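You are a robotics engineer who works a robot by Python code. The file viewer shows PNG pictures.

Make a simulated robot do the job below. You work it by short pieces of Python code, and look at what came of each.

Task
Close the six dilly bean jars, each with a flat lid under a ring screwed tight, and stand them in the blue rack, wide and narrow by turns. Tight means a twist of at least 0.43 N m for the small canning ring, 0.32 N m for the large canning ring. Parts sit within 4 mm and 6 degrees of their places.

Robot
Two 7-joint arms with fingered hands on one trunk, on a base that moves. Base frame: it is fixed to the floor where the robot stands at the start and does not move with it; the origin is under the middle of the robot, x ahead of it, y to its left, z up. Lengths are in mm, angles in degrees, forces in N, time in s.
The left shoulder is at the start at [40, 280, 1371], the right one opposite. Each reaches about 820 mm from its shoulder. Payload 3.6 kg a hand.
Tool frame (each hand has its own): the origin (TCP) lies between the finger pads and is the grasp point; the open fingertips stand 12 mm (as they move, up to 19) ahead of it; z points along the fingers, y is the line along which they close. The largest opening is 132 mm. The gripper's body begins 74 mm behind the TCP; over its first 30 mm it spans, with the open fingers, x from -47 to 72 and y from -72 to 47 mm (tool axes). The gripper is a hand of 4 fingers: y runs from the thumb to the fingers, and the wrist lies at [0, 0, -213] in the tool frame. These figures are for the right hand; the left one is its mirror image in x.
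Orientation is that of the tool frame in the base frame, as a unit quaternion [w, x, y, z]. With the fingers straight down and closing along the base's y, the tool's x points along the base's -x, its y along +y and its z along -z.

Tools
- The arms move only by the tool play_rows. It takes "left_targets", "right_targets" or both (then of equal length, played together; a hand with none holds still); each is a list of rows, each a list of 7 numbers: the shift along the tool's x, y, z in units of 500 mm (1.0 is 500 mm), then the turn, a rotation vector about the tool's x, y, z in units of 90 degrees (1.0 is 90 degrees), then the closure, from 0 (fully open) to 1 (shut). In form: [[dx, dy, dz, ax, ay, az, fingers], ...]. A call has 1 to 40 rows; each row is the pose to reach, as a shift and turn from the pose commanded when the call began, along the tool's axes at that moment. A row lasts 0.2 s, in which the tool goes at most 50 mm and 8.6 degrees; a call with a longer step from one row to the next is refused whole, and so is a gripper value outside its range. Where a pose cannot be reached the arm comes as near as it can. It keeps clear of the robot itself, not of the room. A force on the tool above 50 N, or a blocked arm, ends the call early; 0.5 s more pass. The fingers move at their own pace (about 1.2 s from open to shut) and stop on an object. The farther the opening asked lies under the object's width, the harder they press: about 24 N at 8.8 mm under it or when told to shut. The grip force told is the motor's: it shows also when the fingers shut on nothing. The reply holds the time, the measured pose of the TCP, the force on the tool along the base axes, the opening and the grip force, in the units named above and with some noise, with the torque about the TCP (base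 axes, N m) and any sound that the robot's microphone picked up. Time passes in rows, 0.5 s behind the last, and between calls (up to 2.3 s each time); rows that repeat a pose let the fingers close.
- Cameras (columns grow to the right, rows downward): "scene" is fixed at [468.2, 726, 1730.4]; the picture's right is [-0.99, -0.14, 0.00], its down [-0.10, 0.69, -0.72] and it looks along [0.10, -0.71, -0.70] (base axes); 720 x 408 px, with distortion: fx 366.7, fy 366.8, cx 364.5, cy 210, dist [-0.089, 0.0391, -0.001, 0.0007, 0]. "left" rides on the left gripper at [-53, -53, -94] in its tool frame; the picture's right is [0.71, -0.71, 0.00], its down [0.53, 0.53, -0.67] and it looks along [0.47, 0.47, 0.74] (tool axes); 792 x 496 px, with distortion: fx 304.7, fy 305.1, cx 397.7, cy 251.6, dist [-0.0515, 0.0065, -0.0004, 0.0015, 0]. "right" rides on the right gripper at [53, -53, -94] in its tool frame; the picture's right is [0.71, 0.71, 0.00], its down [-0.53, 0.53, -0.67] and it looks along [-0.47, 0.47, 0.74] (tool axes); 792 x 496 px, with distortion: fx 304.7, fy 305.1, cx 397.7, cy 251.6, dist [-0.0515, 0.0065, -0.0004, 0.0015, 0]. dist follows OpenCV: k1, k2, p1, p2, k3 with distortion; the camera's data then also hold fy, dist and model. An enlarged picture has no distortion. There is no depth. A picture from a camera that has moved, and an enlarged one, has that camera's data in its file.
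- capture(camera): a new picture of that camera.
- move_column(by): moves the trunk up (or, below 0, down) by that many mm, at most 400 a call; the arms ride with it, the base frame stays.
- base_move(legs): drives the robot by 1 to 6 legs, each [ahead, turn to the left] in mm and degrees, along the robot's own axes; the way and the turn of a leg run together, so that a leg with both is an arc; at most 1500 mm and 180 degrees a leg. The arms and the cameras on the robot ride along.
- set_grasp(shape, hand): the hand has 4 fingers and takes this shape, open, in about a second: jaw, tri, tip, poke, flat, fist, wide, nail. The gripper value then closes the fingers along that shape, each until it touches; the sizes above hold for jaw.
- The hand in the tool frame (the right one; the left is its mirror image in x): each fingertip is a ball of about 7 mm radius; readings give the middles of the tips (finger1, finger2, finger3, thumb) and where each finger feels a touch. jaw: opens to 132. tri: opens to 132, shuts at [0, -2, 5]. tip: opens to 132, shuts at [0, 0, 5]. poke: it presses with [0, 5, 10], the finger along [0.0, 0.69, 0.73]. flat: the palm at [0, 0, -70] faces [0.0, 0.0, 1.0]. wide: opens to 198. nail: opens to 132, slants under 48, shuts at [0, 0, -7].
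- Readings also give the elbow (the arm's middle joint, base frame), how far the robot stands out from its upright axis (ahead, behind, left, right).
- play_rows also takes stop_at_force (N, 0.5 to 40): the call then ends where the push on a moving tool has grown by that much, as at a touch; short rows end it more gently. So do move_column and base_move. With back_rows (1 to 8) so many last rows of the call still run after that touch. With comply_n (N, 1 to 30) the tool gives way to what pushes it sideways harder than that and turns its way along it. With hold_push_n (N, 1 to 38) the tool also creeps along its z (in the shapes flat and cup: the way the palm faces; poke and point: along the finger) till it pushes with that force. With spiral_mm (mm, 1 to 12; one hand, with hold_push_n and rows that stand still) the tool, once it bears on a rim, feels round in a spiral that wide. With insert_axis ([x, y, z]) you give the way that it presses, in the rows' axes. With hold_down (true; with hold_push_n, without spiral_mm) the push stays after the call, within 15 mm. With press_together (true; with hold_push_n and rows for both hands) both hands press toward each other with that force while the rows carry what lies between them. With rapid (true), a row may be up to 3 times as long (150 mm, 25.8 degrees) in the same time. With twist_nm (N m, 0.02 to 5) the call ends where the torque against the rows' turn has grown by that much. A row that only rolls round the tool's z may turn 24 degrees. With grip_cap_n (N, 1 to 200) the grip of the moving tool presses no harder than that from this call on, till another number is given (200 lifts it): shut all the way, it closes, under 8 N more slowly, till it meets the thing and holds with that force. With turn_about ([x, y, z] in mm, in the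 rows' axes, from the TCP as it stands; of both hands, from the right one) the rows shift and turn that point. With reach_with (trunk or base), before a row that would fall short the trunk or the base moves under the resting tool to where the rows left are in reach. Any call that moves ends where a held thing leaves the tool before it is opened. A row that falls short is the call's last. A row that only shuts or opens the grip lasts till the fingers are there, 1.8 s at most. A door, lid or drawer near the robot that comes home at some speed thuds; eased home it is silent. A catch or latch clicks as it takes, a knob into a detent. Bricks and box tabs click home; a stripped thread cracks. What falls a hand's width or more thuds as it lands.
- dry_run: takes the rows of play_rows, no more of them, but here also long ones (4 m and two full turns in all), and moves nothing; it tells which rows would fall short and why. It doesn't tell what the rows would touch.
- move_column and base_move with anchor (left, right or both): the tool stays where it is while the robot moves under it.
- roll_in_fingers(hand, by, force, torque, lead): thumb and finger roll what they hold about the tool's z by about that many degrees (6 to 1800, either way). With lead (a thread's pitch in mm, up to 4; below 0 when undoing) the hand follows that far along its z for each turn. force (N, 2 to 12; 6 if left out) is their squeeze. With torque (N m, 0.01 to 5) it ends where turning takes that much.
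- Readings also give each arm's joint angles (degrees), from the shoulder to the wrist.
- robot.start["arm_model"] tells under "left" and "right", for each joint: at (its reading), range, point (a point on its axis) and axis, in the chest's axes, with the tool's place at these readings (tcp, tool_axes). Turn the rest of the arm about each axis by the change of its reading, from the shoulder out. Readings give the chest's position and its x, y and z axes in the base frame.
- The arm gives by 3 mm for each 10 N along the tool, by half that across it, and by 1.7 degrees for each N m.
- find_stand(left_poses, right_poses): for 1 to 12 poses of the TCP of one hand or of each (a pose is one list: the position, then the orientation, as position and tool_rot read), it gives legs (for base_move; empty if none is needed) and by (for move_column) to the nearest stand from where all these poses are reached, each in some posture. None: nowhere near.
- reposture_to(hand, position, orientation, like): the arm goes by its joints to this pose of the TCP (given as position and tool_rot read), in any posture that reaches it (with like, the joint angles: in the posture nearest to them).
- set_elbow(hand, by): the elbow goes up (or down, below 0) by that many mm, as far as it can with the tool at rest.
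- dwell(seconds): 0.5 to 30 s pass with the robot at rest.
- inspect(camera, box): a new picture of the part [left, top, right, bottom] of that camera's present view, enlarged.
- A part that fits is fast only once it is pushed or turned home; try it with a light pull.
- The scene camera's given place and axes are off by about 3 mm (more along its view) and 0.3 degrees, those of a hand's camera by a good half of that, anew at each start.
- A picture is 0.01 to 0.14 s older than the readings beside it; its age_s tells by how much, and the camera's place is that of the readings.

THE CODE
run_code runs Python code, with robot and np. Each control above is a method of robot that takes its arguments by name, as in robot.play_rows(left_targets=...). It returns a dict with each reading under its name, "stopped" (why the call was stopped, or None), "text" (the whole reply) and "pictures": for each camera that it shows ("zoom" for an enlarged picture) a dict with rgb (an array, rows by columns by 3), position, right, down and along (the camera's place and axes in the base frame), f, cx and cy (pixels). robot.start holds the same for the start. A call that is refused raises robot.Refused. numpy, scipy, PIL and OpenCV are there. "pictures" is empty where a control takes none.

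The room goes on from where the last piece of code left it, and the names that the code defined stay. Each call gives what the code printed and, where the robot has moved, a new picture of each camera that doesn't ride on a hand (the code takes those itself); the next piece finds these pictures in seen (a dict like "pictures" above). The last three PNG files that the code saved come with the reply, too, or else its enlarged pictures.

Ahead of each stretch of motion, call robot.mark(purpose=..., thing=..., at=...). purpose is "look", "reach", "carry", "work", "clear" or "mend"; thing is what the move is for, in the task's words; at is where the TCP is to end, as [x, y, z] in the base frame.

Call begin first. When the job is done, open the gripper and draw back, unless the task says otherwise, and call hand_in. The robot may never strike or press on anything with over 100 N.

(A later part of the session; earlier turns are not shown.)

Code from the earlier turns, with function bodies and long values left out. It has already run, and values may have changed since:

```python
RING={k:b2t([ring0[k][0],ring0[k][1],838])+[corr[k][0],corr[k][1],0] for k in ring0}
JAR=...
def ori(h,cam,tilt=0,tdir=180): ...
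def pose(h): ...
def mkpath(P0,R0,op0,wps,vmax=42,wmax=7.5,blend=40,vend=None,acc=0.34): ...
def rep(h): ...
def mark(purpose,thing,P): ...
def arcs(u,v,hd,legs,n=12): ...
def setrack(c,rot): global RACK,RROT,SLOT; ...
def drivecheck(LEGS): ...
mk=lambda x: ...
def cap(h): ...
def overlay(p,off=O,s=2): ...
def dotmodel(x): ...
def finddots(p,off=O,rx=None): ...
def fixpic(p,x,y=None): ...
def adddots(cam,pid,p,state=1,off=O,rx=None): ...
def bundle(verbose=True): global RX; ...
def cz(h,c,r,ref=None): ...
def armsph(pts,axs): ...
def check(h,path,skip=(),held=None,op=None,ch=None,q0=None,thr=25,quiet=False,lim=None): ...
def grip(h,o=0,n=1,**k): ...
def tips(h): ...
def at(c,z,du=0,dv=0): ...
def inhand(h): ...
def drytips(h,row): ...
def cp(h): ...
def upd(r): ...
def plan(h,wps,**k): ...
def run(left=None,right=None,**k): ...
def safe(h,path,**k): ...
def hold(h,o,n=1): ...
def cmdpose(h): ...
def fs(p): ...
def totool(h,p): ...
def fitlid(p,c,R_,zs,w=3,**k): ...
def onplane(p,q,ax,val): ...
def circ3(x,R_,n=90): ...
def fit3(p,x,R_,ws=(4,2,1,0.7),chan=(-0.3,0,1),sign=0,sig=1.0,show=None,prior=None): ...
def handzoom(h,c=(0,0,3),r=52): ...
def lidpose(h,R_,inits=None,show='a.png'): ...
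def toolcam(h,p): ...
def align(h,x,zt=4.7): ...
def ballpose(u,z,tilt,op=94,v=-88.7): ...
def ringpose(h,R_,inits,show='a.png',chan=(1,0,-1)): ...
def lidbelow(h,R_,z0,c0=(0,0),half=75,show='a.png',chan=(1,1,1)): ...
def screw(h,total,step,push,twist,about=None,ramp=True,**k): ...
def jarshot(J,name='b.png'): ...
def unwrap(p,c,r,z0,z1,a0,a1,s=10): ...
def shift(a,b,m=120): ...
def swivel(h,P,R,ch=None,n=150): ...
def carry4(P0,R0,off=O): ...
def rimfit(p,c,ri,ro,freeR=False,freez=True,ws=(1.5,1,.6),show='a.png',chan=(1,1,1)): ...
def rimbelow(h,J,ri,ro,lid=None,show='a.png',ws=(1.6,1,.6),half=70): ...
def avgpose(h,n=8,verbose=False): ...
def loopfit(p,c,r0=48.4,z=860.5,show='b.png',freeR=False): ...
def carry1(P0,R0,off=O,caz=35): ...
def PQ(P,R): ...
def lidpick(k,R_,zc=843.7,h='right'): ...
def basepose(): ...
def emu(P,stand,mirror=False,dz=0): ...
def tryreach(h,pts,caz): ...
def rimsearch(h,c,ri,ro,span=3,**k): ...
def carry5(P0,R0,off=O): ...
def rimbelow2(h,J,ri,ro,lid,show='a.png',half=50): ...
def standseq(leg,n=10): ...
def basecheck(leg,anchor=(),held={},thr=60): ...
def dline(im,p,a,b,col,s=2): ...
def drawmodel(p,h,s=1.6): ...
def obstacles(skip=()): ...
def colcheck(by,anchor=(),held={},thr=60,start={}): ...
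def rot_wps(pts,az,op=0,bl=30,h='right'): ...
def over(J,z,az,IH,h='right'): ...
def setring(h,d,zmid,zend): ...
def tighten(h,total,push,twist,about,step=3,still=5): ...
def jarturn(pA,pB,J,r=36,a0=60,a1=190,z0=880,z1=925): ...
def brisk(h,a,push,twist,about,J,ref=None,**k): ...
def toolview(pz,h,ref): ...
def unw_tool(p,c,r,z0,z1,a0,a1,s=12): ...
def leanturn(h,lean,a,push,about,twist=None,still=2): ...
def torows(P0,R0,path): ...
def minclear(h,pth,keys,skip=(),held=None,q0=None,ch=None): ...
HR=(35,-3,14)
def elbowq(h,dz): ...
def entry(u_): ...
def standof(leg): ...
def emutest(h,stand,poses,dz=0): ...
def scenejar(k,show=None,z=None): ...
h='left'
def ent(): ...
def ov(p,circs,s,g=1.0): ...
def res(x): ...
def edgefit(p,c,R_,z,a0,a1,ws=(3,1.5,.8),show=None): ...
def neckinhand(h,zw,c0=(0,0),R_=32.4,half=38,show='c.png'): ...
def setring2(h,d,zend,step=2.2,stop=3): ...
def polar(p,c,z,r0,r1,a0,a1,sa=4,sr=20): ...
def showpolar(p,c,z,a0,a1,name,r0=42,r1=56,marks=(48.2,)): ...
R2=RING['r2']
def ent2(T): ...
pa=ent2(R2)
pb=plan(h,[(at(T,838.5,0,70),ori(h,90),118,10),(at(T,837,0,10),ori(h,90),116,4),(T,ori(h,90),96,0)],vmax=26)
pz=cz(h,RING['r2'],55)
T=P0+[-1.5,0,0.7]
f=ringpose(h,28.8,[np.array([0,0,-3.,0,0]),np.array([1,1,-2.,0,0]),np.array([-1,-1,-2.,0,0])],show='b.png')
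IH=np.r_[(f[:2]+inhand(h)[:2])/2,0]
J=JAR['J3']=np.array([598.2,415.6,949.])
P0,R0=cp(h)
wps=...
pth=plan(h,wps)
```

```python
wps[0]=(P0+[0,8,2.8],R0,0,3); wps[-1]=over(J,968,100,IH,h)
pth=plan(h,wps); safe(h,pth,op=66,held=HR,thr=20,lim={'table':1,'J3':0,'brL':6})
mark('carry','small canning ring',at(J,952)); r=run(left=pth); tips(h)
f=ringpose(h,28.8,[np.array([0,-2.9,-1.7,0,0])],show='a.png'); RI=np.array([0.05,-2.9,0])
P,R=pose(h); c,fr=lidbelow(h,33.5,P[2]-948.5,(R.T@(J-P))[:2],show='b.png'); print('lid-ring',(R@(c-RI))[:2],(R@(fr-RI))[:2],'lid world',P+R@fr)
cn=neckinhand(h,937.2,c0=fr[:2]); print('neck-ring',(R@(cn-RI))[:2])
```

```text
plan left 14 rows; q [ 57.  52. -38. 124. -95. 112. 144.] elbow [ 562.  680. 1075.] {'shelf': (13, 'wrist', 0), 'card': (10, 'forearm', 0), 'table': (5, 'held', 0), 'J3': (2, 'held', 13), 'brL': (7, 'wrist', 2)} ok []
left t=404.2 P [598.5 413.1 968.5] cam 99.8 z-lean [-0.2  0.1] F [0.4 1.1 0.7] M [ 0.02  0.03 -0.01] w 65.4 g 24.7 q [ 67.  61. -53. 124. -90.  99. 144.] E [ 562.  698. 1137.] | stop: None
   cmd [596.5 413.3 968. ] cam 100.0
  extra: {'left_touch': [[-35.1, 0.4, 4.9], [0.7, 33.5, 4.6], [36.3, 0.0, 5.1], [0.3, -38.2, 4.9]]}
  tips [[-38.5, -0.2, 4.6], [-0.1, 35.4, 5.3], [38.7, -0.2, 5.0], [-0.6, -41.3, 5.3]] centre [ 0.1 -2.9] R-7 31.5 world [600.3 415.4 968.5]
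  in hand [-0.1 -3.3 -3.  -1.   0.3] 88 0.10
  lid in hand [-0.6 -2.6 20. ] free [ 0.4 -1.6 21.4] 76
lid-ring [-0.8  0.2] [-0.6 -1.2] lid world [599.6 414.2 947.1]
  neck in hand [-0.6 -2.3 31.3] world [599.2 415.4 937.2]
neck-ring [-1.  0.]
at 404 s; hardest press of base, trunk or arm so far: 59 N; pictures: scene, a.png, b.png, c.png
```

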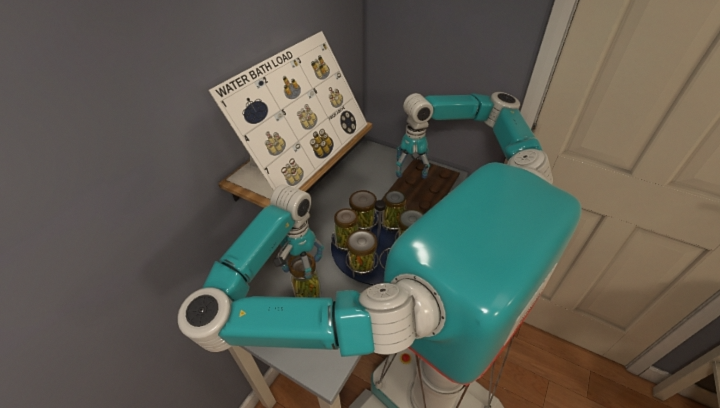

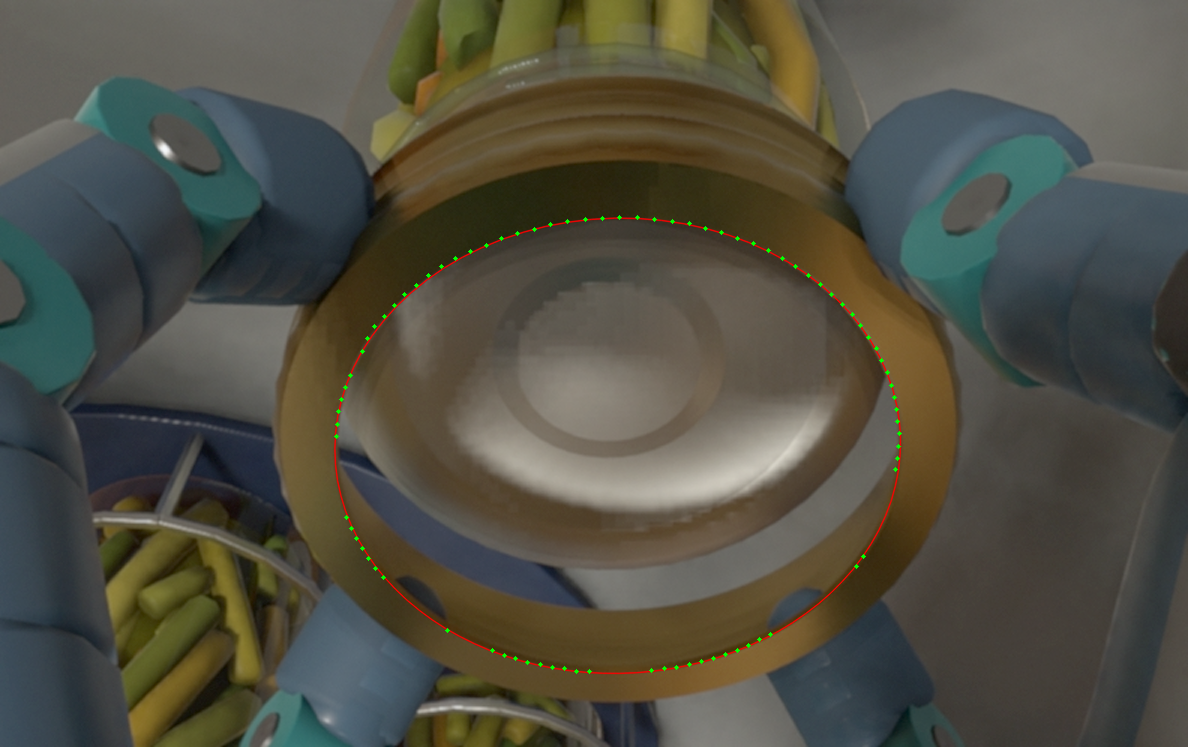

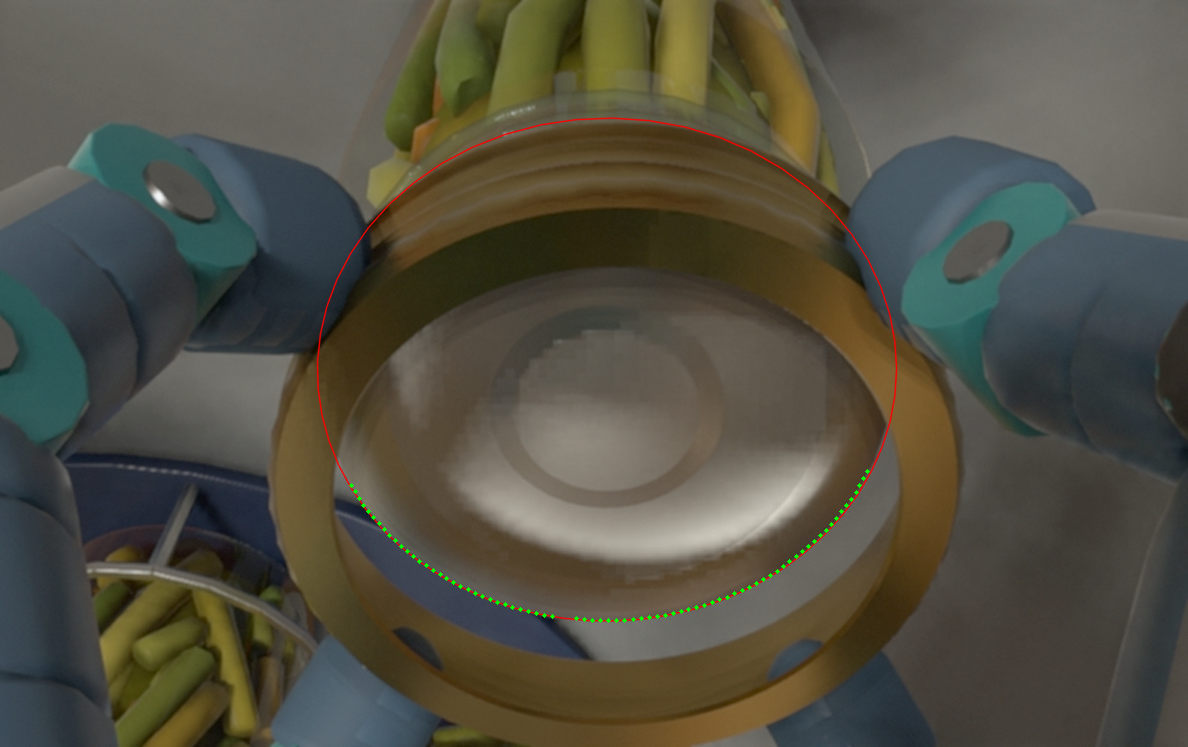

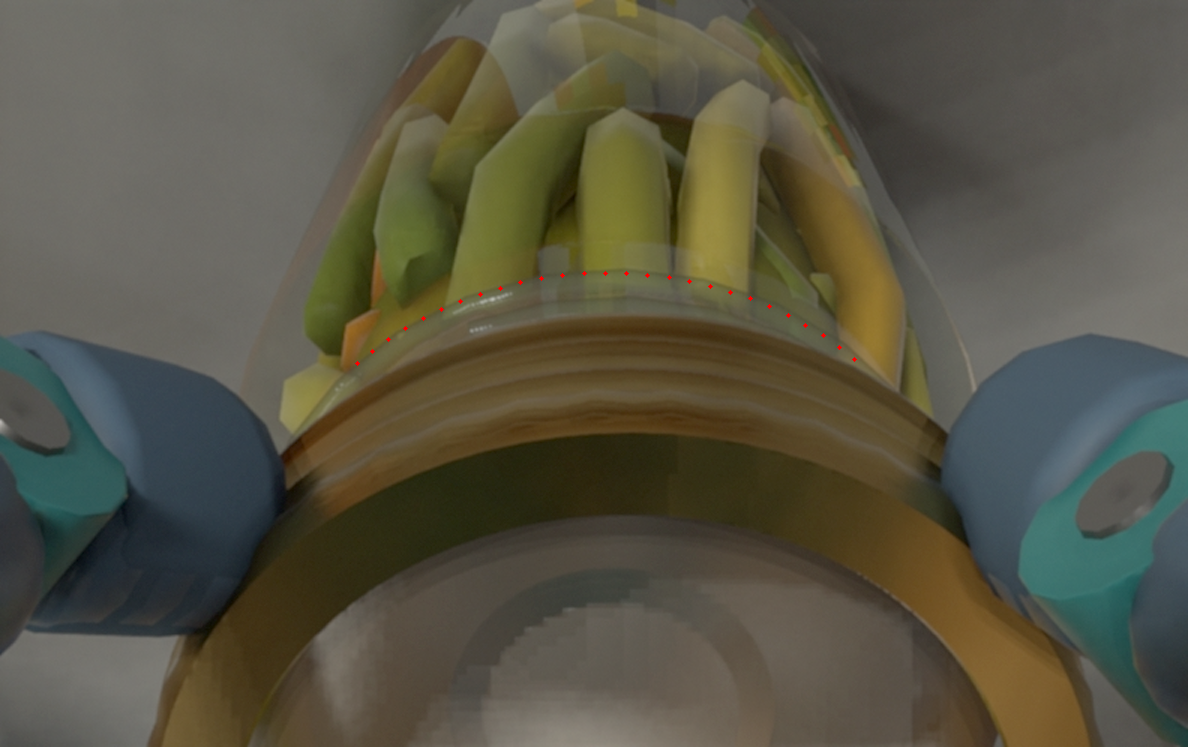

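```python
P0,R0=cp(h); r=run(left=[(P0+[-0.4,-0.1,-3],R0,0)])
P,R=pose(h); c,fr=lidbelow(h,33.5,P[2]-948.2,(0,-2.9),show='b.png'); print('lid-ring',(R@(c-RI))[:2],(R@(fr-RI))[:2],'lid world',P+R@fr)
cn=neckinhand(h,937.2,c0=fr[:2]); print('neck-ring',(R@(cn-RI))[:2])
```

```text
left t=404.9 P [596.9 413.  965.8] cam 99.8 z-lean [-0.2  0. ] F [-0.2 -0.1 -0.3] M [ 0.    0.02 -0.01] w 65.4 g 23.6 q [ 67.  60. -53. 124. -90.  99. 144.] E [ 567.  698. 1138.] | stop: None
   cmd [596.1 413.2 965. ] cam 100.0
  extra: {'left_touch': [[-35.2, 0.1, 4.7], [-0.1, 33.0, 5.4], [36.0, 0.6, 4.5], [-0.7, -37.9, 4.6]]}
  lid in hand [-0.1 -2.9 17.6] free [ 0.4 -2.4 18.4] 71
lid-ring [-0.2  0.2] [-0.  -0.6] lid world [598.6 414.7 947.4]
  neck in hand [-0.5 -3.  28.6] world [598.2 415.7 937.2]
neck-ring [-0.5  0.4]
at 405 s; hardest press of base, trunk or arm so far: 59 N; pictures: scene, b.png, c.png
```

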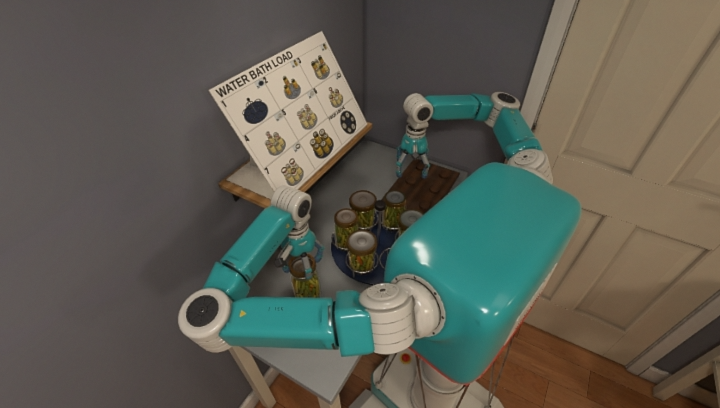

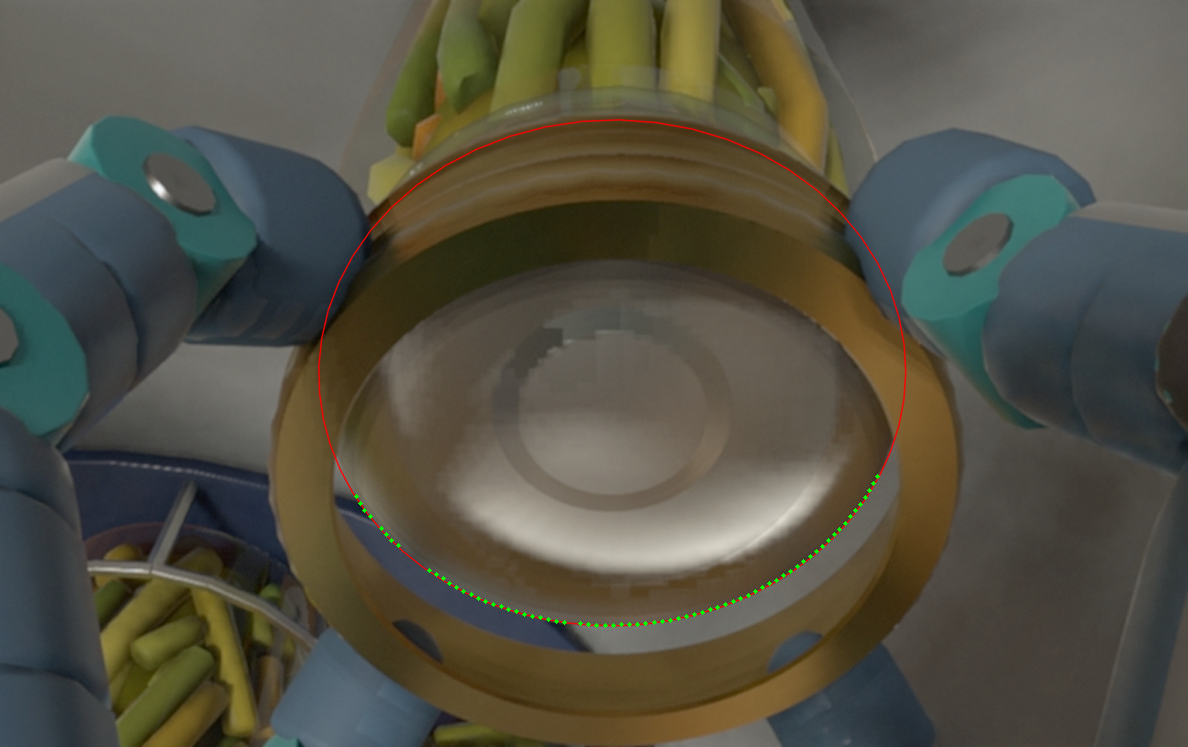

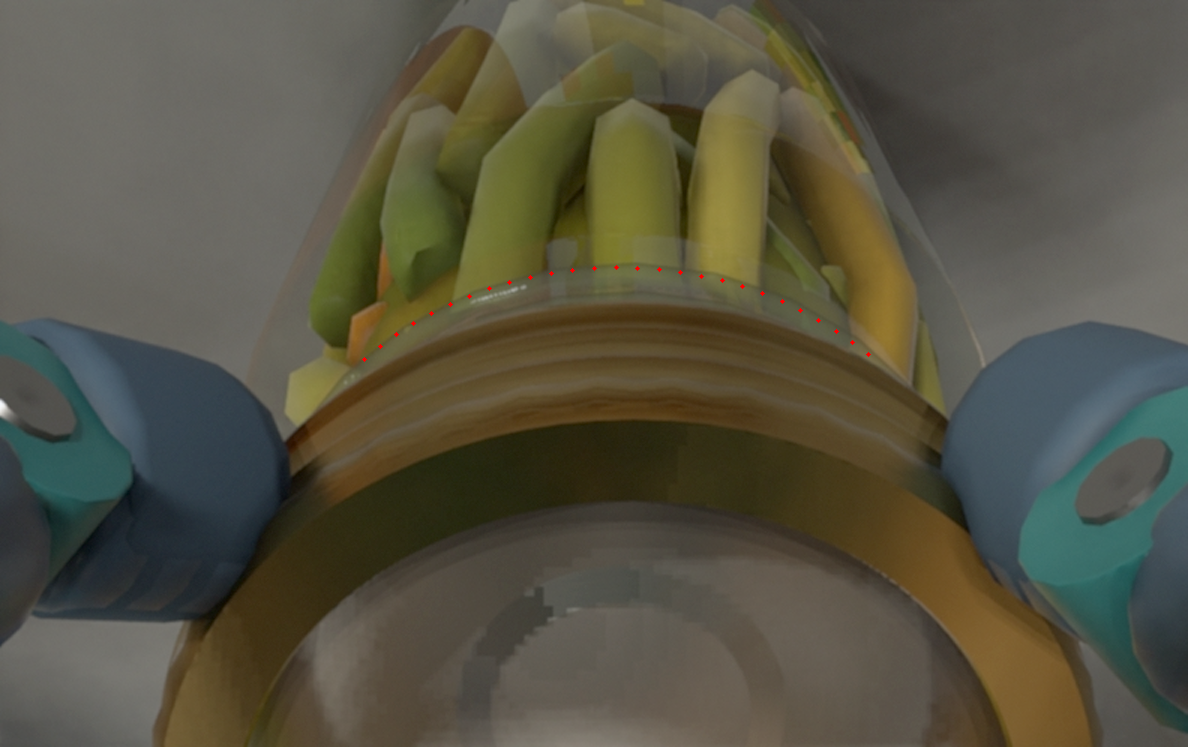

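```python
r=setring2(h,np.array([0.0,0.2]),947.5); tips(h)
f=ringpose(h,28.8,[np.array([0,-2.9,-1.8,0,0])],show='b.png')
P,R=pose(h); print('ring world',P+R@f[:3], 'top-lid',(P+R@f[:3])[2]-948.5)
pA=jarshot(J,'a.png')
```

```text
left t=406.4 P [596.3 413.7 961.9] cam 100.0 z-lean [-0.1 -0.1] F [-0.2 -0.5  1.6] M [-0.07 -0.04 -0.03] w 65.5 g 24.0 q [ 66.  61. -53. 124. -91.  99. 144.] E [ 566.  699. 1132.] | stop: stopped in row 5 (left hand): the force on the tool changed by as much as was asked; the commanded pose now lies on the row's line, as far along as the tool got
   cmd [596.  413.3 960. ] cam 100.0
  extra: {'left_touch': [[-35.0, -0.2, 5.4], [-0.3, 33.0, 5.2], [35.4, 0.5, 5.3], [-0.2, -37.7, 4.5]], 'stopped in row 5 (left hand)': "the force on the tool changed by as much as was asked; the commanded pose now lies on the row's line, as far along as the tool got"}
  tips [[-38.5, -0.2, 4.6], [-0.1, 35.4, 5.3], [38.7, -0.2, 5.0], [-0.6, -41.3, 5.3]] centre [ 0.1 -2.9] R-7 31.5 world [598.1 416.  961.9]
  in hand [ 0.3 -3.1 -1.9 -0.8  0.3] 90 0.08
ring world [598.3 416.1 963.8] top-lid 15.305839329094283
at 407 s; hardest press of base, trunk or arm so far: 59 N; pictures: scene, b.png, a.png
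```

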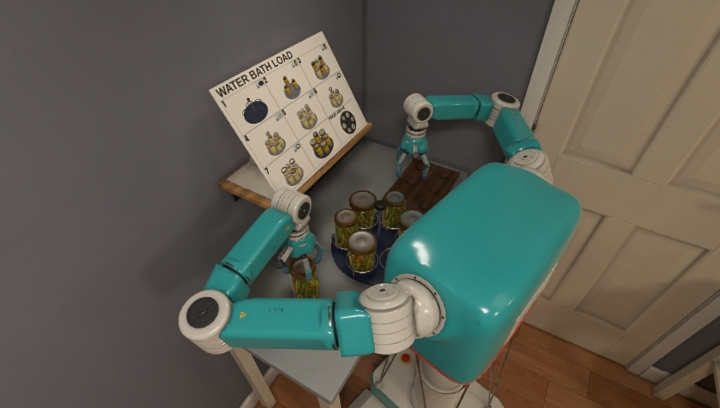

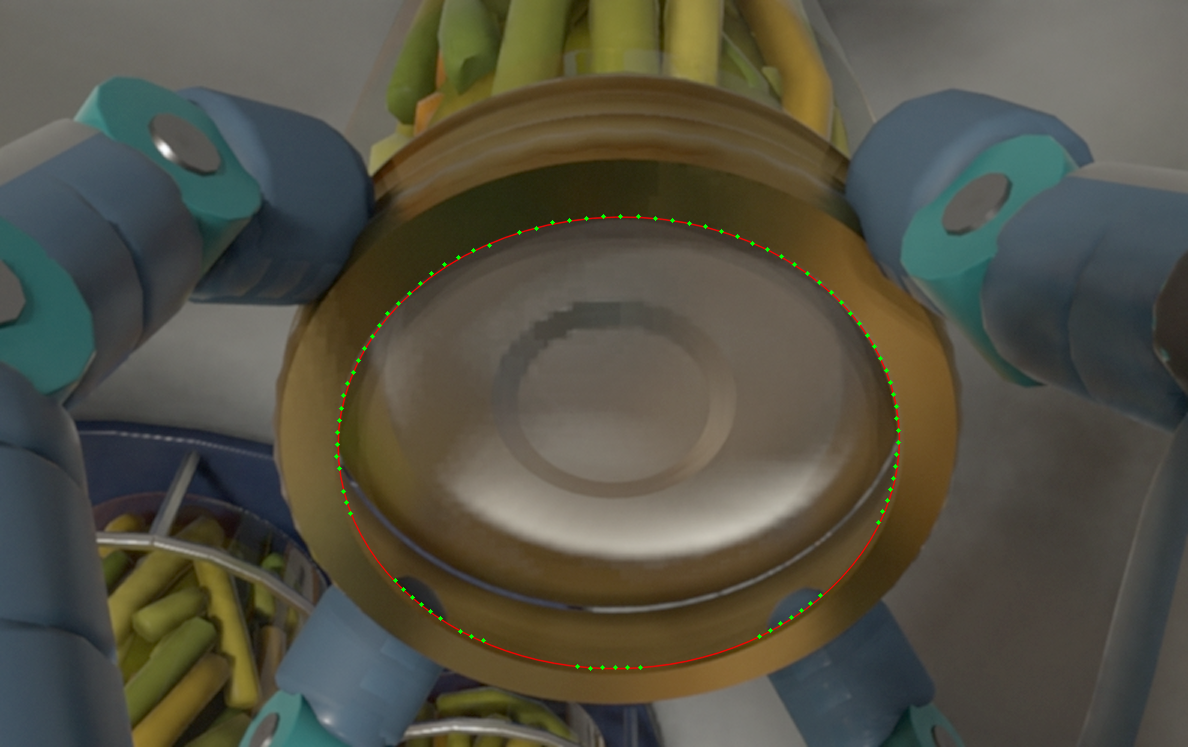

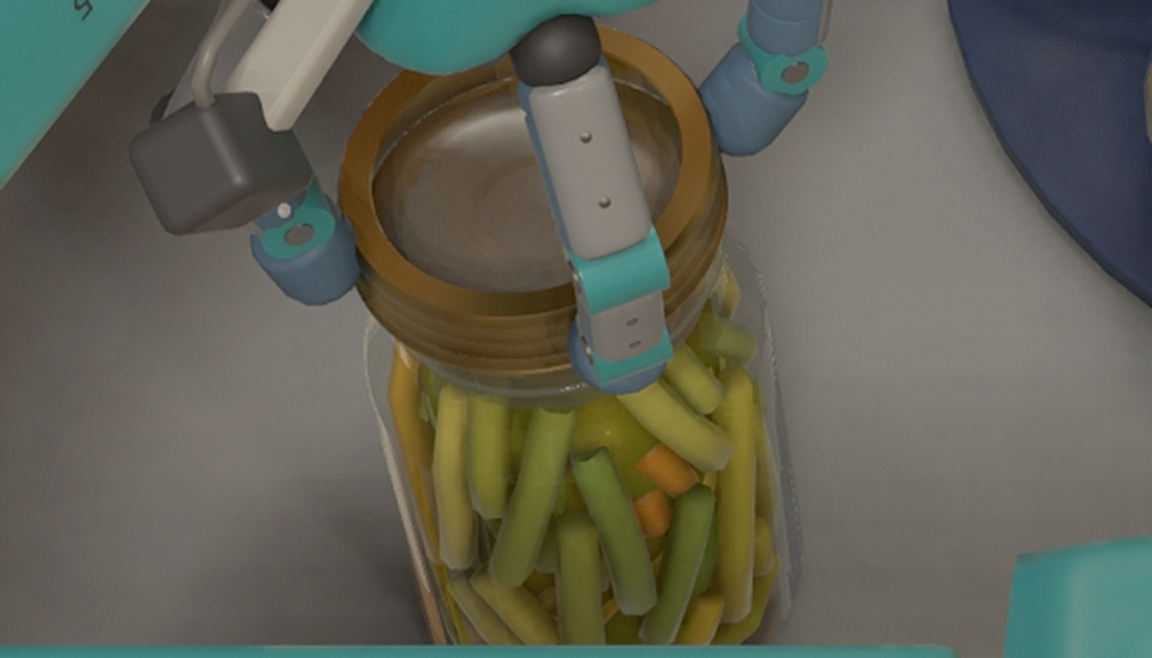

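```python
P0,R0=cp(h); r=run(left=[(P0+[0,-0.2,2.0],R0,0),(P0+[0.2,-1.2,2.2],R0,0)])
P,R=pose(h); c,fr=lidbelow(h,33.5,P[2]-947.8,(0,-2.9),show='b.png'); print('lid-ring',(R@(c-RI))[:2],(R@(fr-RI))[:2],'lid world',P+R@fr)
cn=neckinhand(h,937.2,c0=(0,-2.9)); print('neck-ring',(R@(cn-RI))[:2])
```

```text
left t=407.5 P [596.4 412.6 962.4] cam 99.9 z-lean [-0.1  0.2] F [ 1.1 -0.8 -0.2] M [ 0.01  0.   -0.03] w 65.5 g 23.5 q [ 66.  60. -53. 124. -90.  99. 144.] E [ 563.  697. 1137.] | stop: None
   cmd [596.4 412.2 962. ] cam 100.0
  extra: {'left_touch': [[-35.0, 0.2, 5.1], [-0.4, 32.6, 5.2], [34.3, -0.4, 4.6], [-0.3, -37.7, 5.4]]}
  lid in hand [-0.2 -3.  14.6] free [ 0.5 -2.4 15.5] 77
lid-ring [-0.1  0.3] [ 0.  -0.6] lid world [598.2 414.3 946.9]
  neck in hand [ 0.9 -0.5 25.2] world [597.4 412.6 937.2]
neck-ring [-0.7 -2.3]
at 408 s; hardest press of base, trunk or arm so far: 59 N; pictures: scene, b.png, c.png
```

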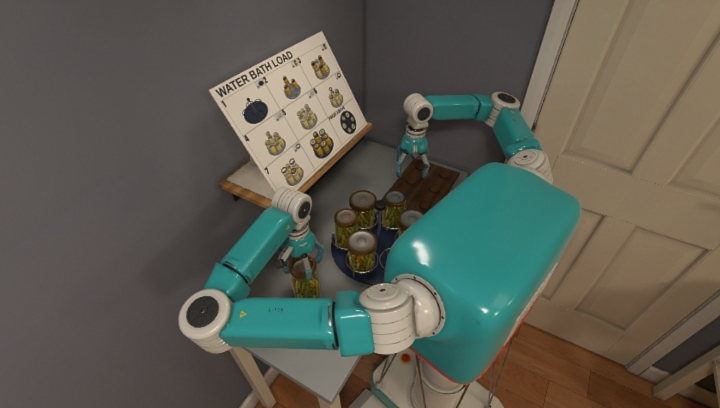

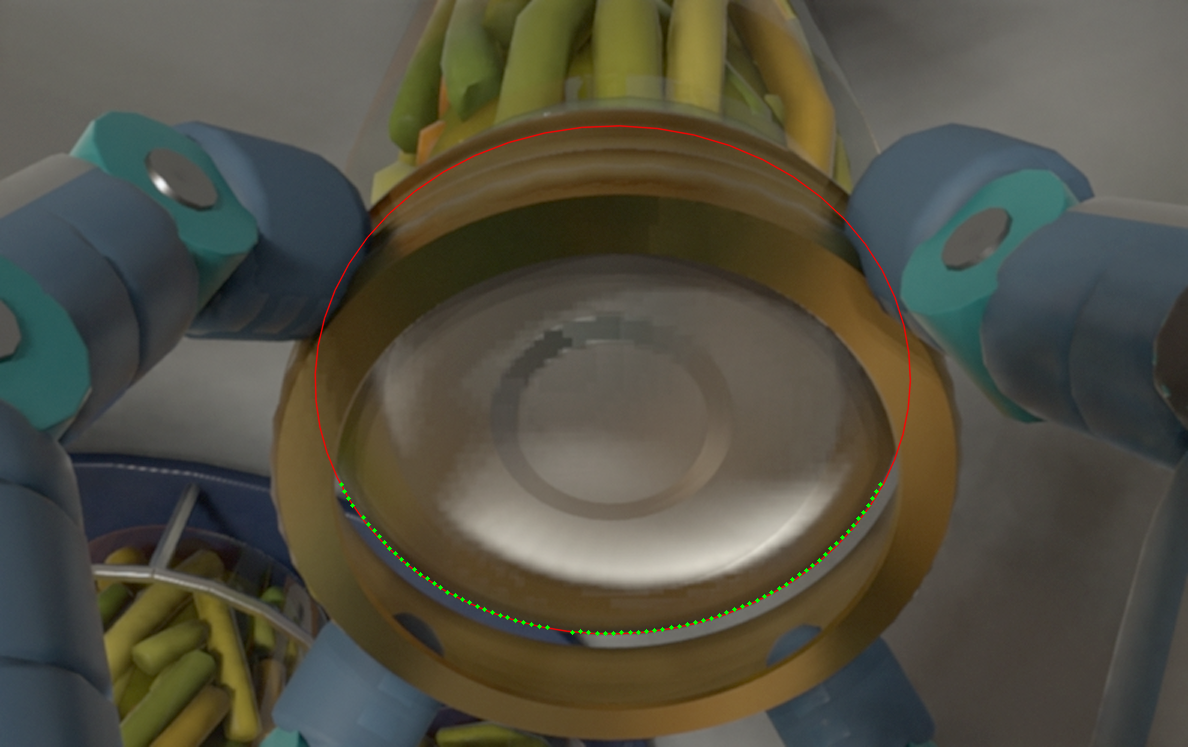

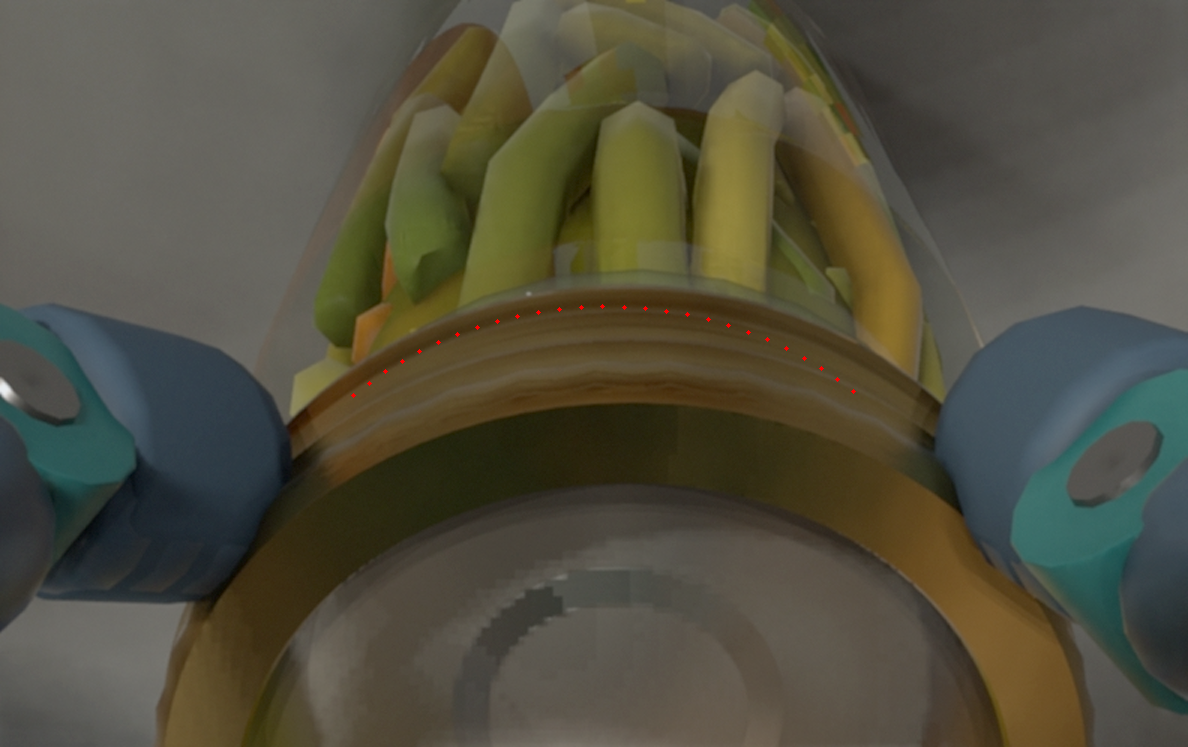

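```python
r=setring2(h,np.array([0.0,-0.7]),947.5); tips(h)
f=ringpose(h,28.8,[np.array([0,-2.9,-1.8,0,0])],show='b.png')
P,R=pose(h); print('ring world',P+R@f[:3], 'top-lid',(P+R@f[:3])[2]-948.5)
pA=jarshot(J,'a.png')
```

```text
left t=408.7 P [596.8 411.7 960.3] cam 99.9 z-lean [-0.2  0.3] F [-0.2  0.1  0.7] M [ 0.04 -0.02 -0.01] w 66.1 g 23.4 q [ 66.  60. -54. 124. -91.  99. 145.] E [ 566.  696. 1132.] | stop: stopped in row 4 (left hand): the force on the tool changed by as much as was asked; the commanded pose now lies on the row's line, as far along as the tool got
   cmd [596.4 411.3 961. ] cam 100.0
  extra: {'left_touch': [[-34.5, 0.5, 4.5], [0.6, 32.6, 5.0], [34.9, 0.0, 5.3], [0.4, -37.6, 4.5]], 'stopped in row 4 (left hand)': "the force on the tool changed by as much as was asked; the commanded pose now lies on the row's line, as far along as the tool got"}
  tips [[-38.5, -0.2, 4.6], [-0.1, 35.4, 5.3], [38.7, -0.2, 5.0], [-0.6, -41.3, 5.3]] centre [ 0.1 -2.9] R-7 31.5 world [598.5 414.1 960.3]
  in hand [ 0.3 -3.  -1.8 -0.1 -0.2] 111 0.08
ring world [598.7 414.  962.1] top-lid 13.630443800990633
at 409 s; hardest press of base, trunk or arm so far: 59 N; pictures: scene, b.png, a.png
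```

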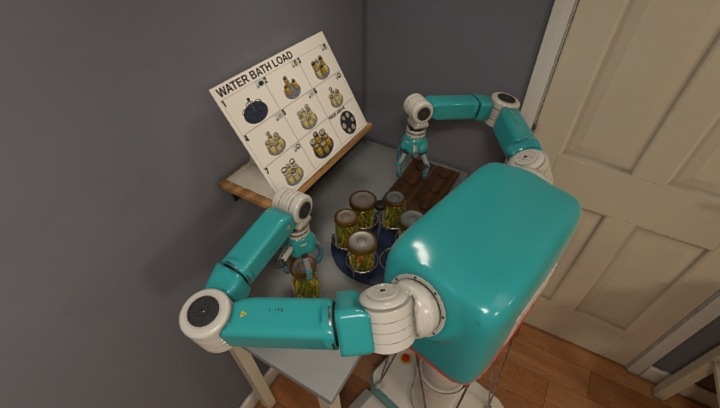

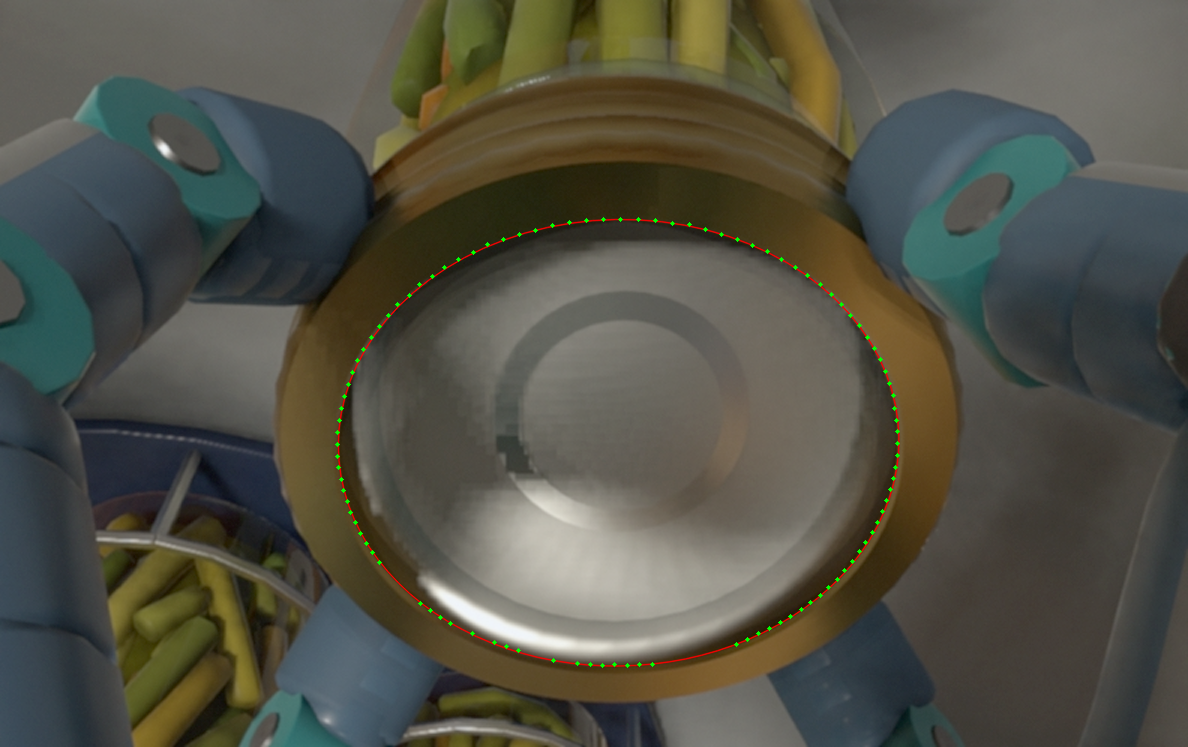

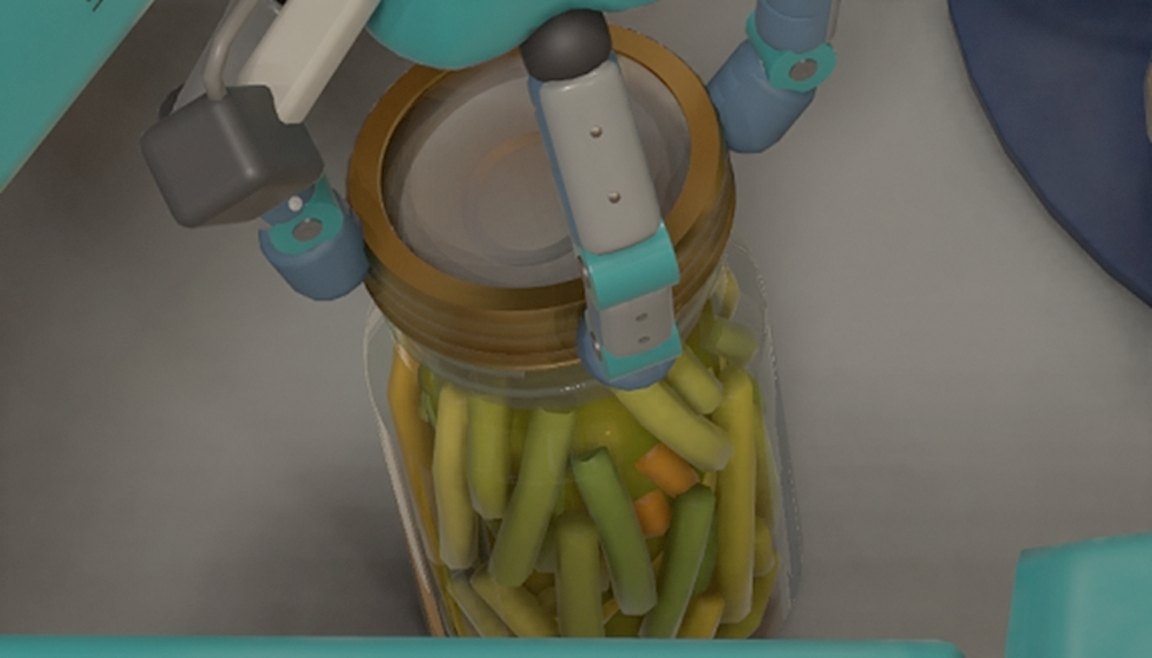

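```python
P0,R0=cp(h); mark('mend','flat lid',P0+[0.2,1.0,0])
r=run(left=[(P0+[0.1,0.5,0.2],R0,0),(P0+[0.2,1.0,0.2],R0,0)])
f=ringpose(h,28.8,[np.array([0,-2.9,-1.8,0,0])],show='b.png')
P,R=pose(h); print('ring world',P+R@f[:3], 'top-lid',(P+R@f[:3])[2]-948.5)
pA=jarshot(J,'a.png')
```

```text
left t=409.6 P [596.8 411.8 960.3] cam 99.9 z-lean [-0.2  0.3] F [ 0.6 -0.5  1.7] M [ 0.04 -0.01  0.01] w 66.1 g 24.3 q [ 66.  60. -54. 124. -91.  99. 144.] E [ 566.  695. 1132.] | stop: None
   cmd [596.4 412.3 961. ] cam 100.0
  extra: {'left_touch': [[-34.7, 0.3, 4.8], [-0.2, 33.0, 5.1], [34.7, -0.9, 4.6], [0.2, -38.1, 5.0]]}
  in hand [ 0.3 -3.  -1.9 -0.2 -0.2] 110 0.07
ring world [598.8 414.  962.2] top-lid 13.653517254625058
at 410 s; hardest press of base, trunk or arm so far: 59 N; pictures: scene, b.png, a.png
```

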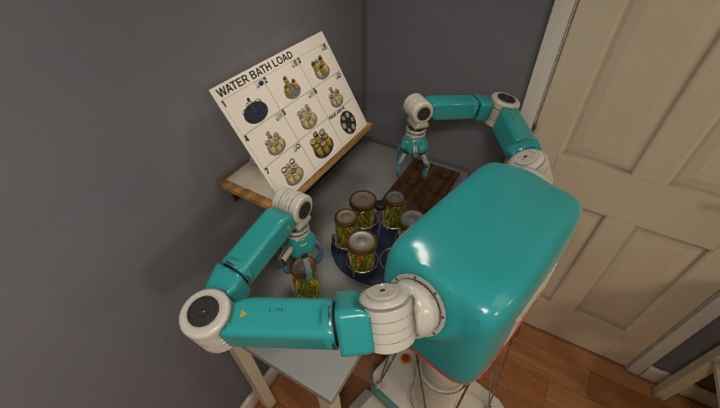

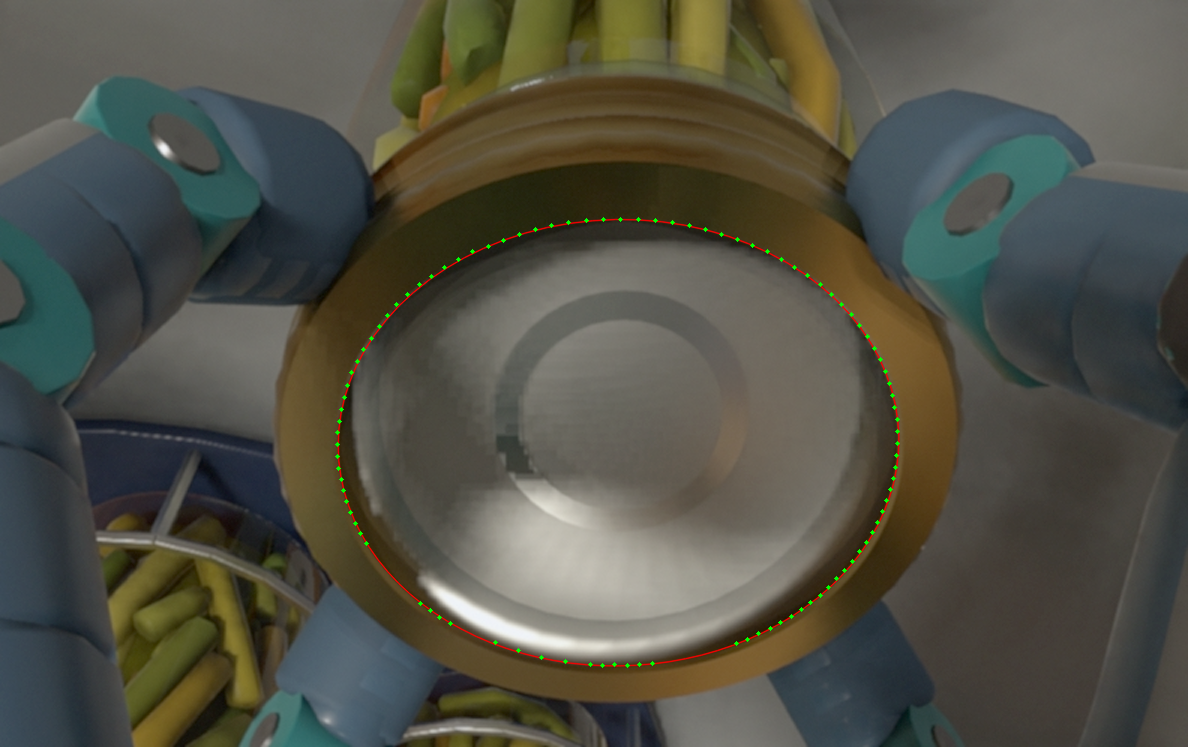

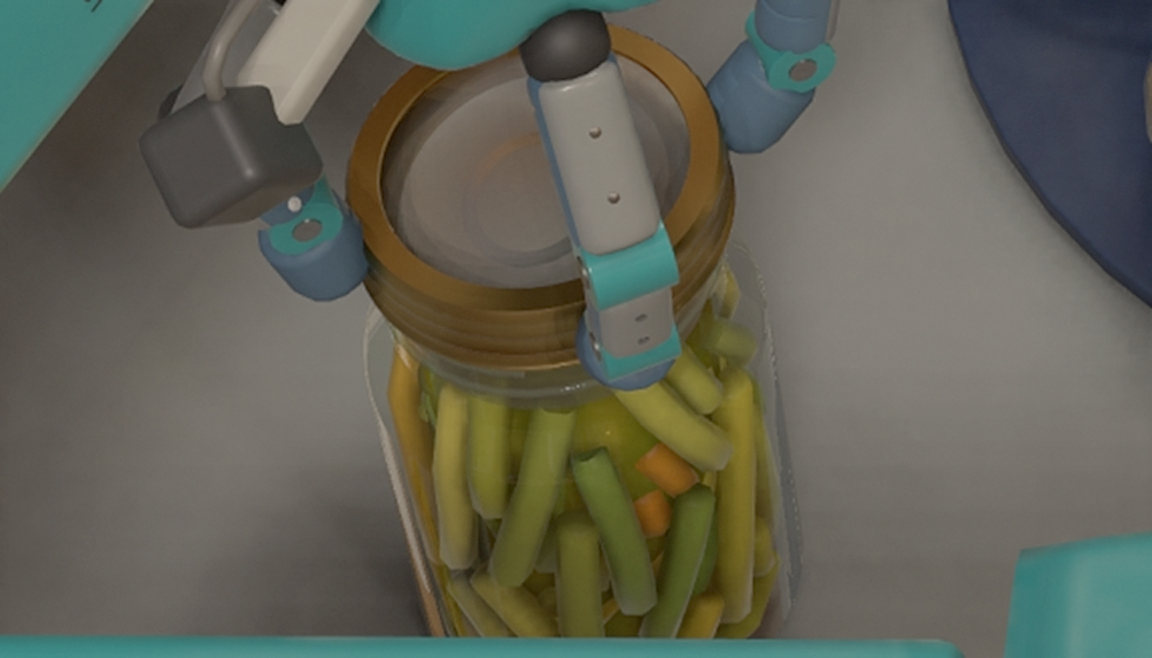

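```python
P0,R0=cp(h); r=run(left=[(P0+[0,0,1.3],R0,0),(P0+[0,0,2.6],R0,0)])
f=ringpose(h,28.8,[np.array([0,-2.9,-1.8,0,0])],show='b.png')
P,R=pose(h); print('ring world',P+R@f[:3], 'top-lid',(P+R@f[:3])[2]-948.5)
c,fr=lidbelow(h,33.5,P[2]-947.3,(0,-2.9),show='c.png'); print('lid-ring',(R@(c-RI))[:2],(R@(fr-RI))[:2],'lid world',P+R@fr)
pA=jarshot(J,'a.png')
```

```text
left t=410.5 P [597.3 412.6 962.7] cam 99.9 z-lean [-0.1  0.2] F [-0.1  0.1  0.6] M [ 0.01  0.01 -0.04] w 66.1 g 23.7 q [ 67.  60. -53. 124. -91.  99. 144.] E [ 565.  696. 1135.] | stop: None
   cmd [596.4 412.3 964. ] cam 100.0
  extra: {'left_touch': [[-34.7, 0.0, 5.0], [0.4, 33.1, 5.6], [34.4, 0.0, 5.1], [0.3, -37.9, 5.2]]}
  in hand [ 0.2 -3.1 -1.9 -0.3  0.1] 88 0.07
ring world [599.3 415.  964.7] top-lid 16.15305879243681
  lid in hand [-0.5 -4.3 15.4] free [-0.4 -4.2 15.5] 73
lid-ring [0.4 1.5] [0.4 1.4] lid world [599.4 416.3 947.2]
at 411 s; hardest press of base, trunk or arm so far: 59 N; pictures: scene, b.png, c.png, a.png
```

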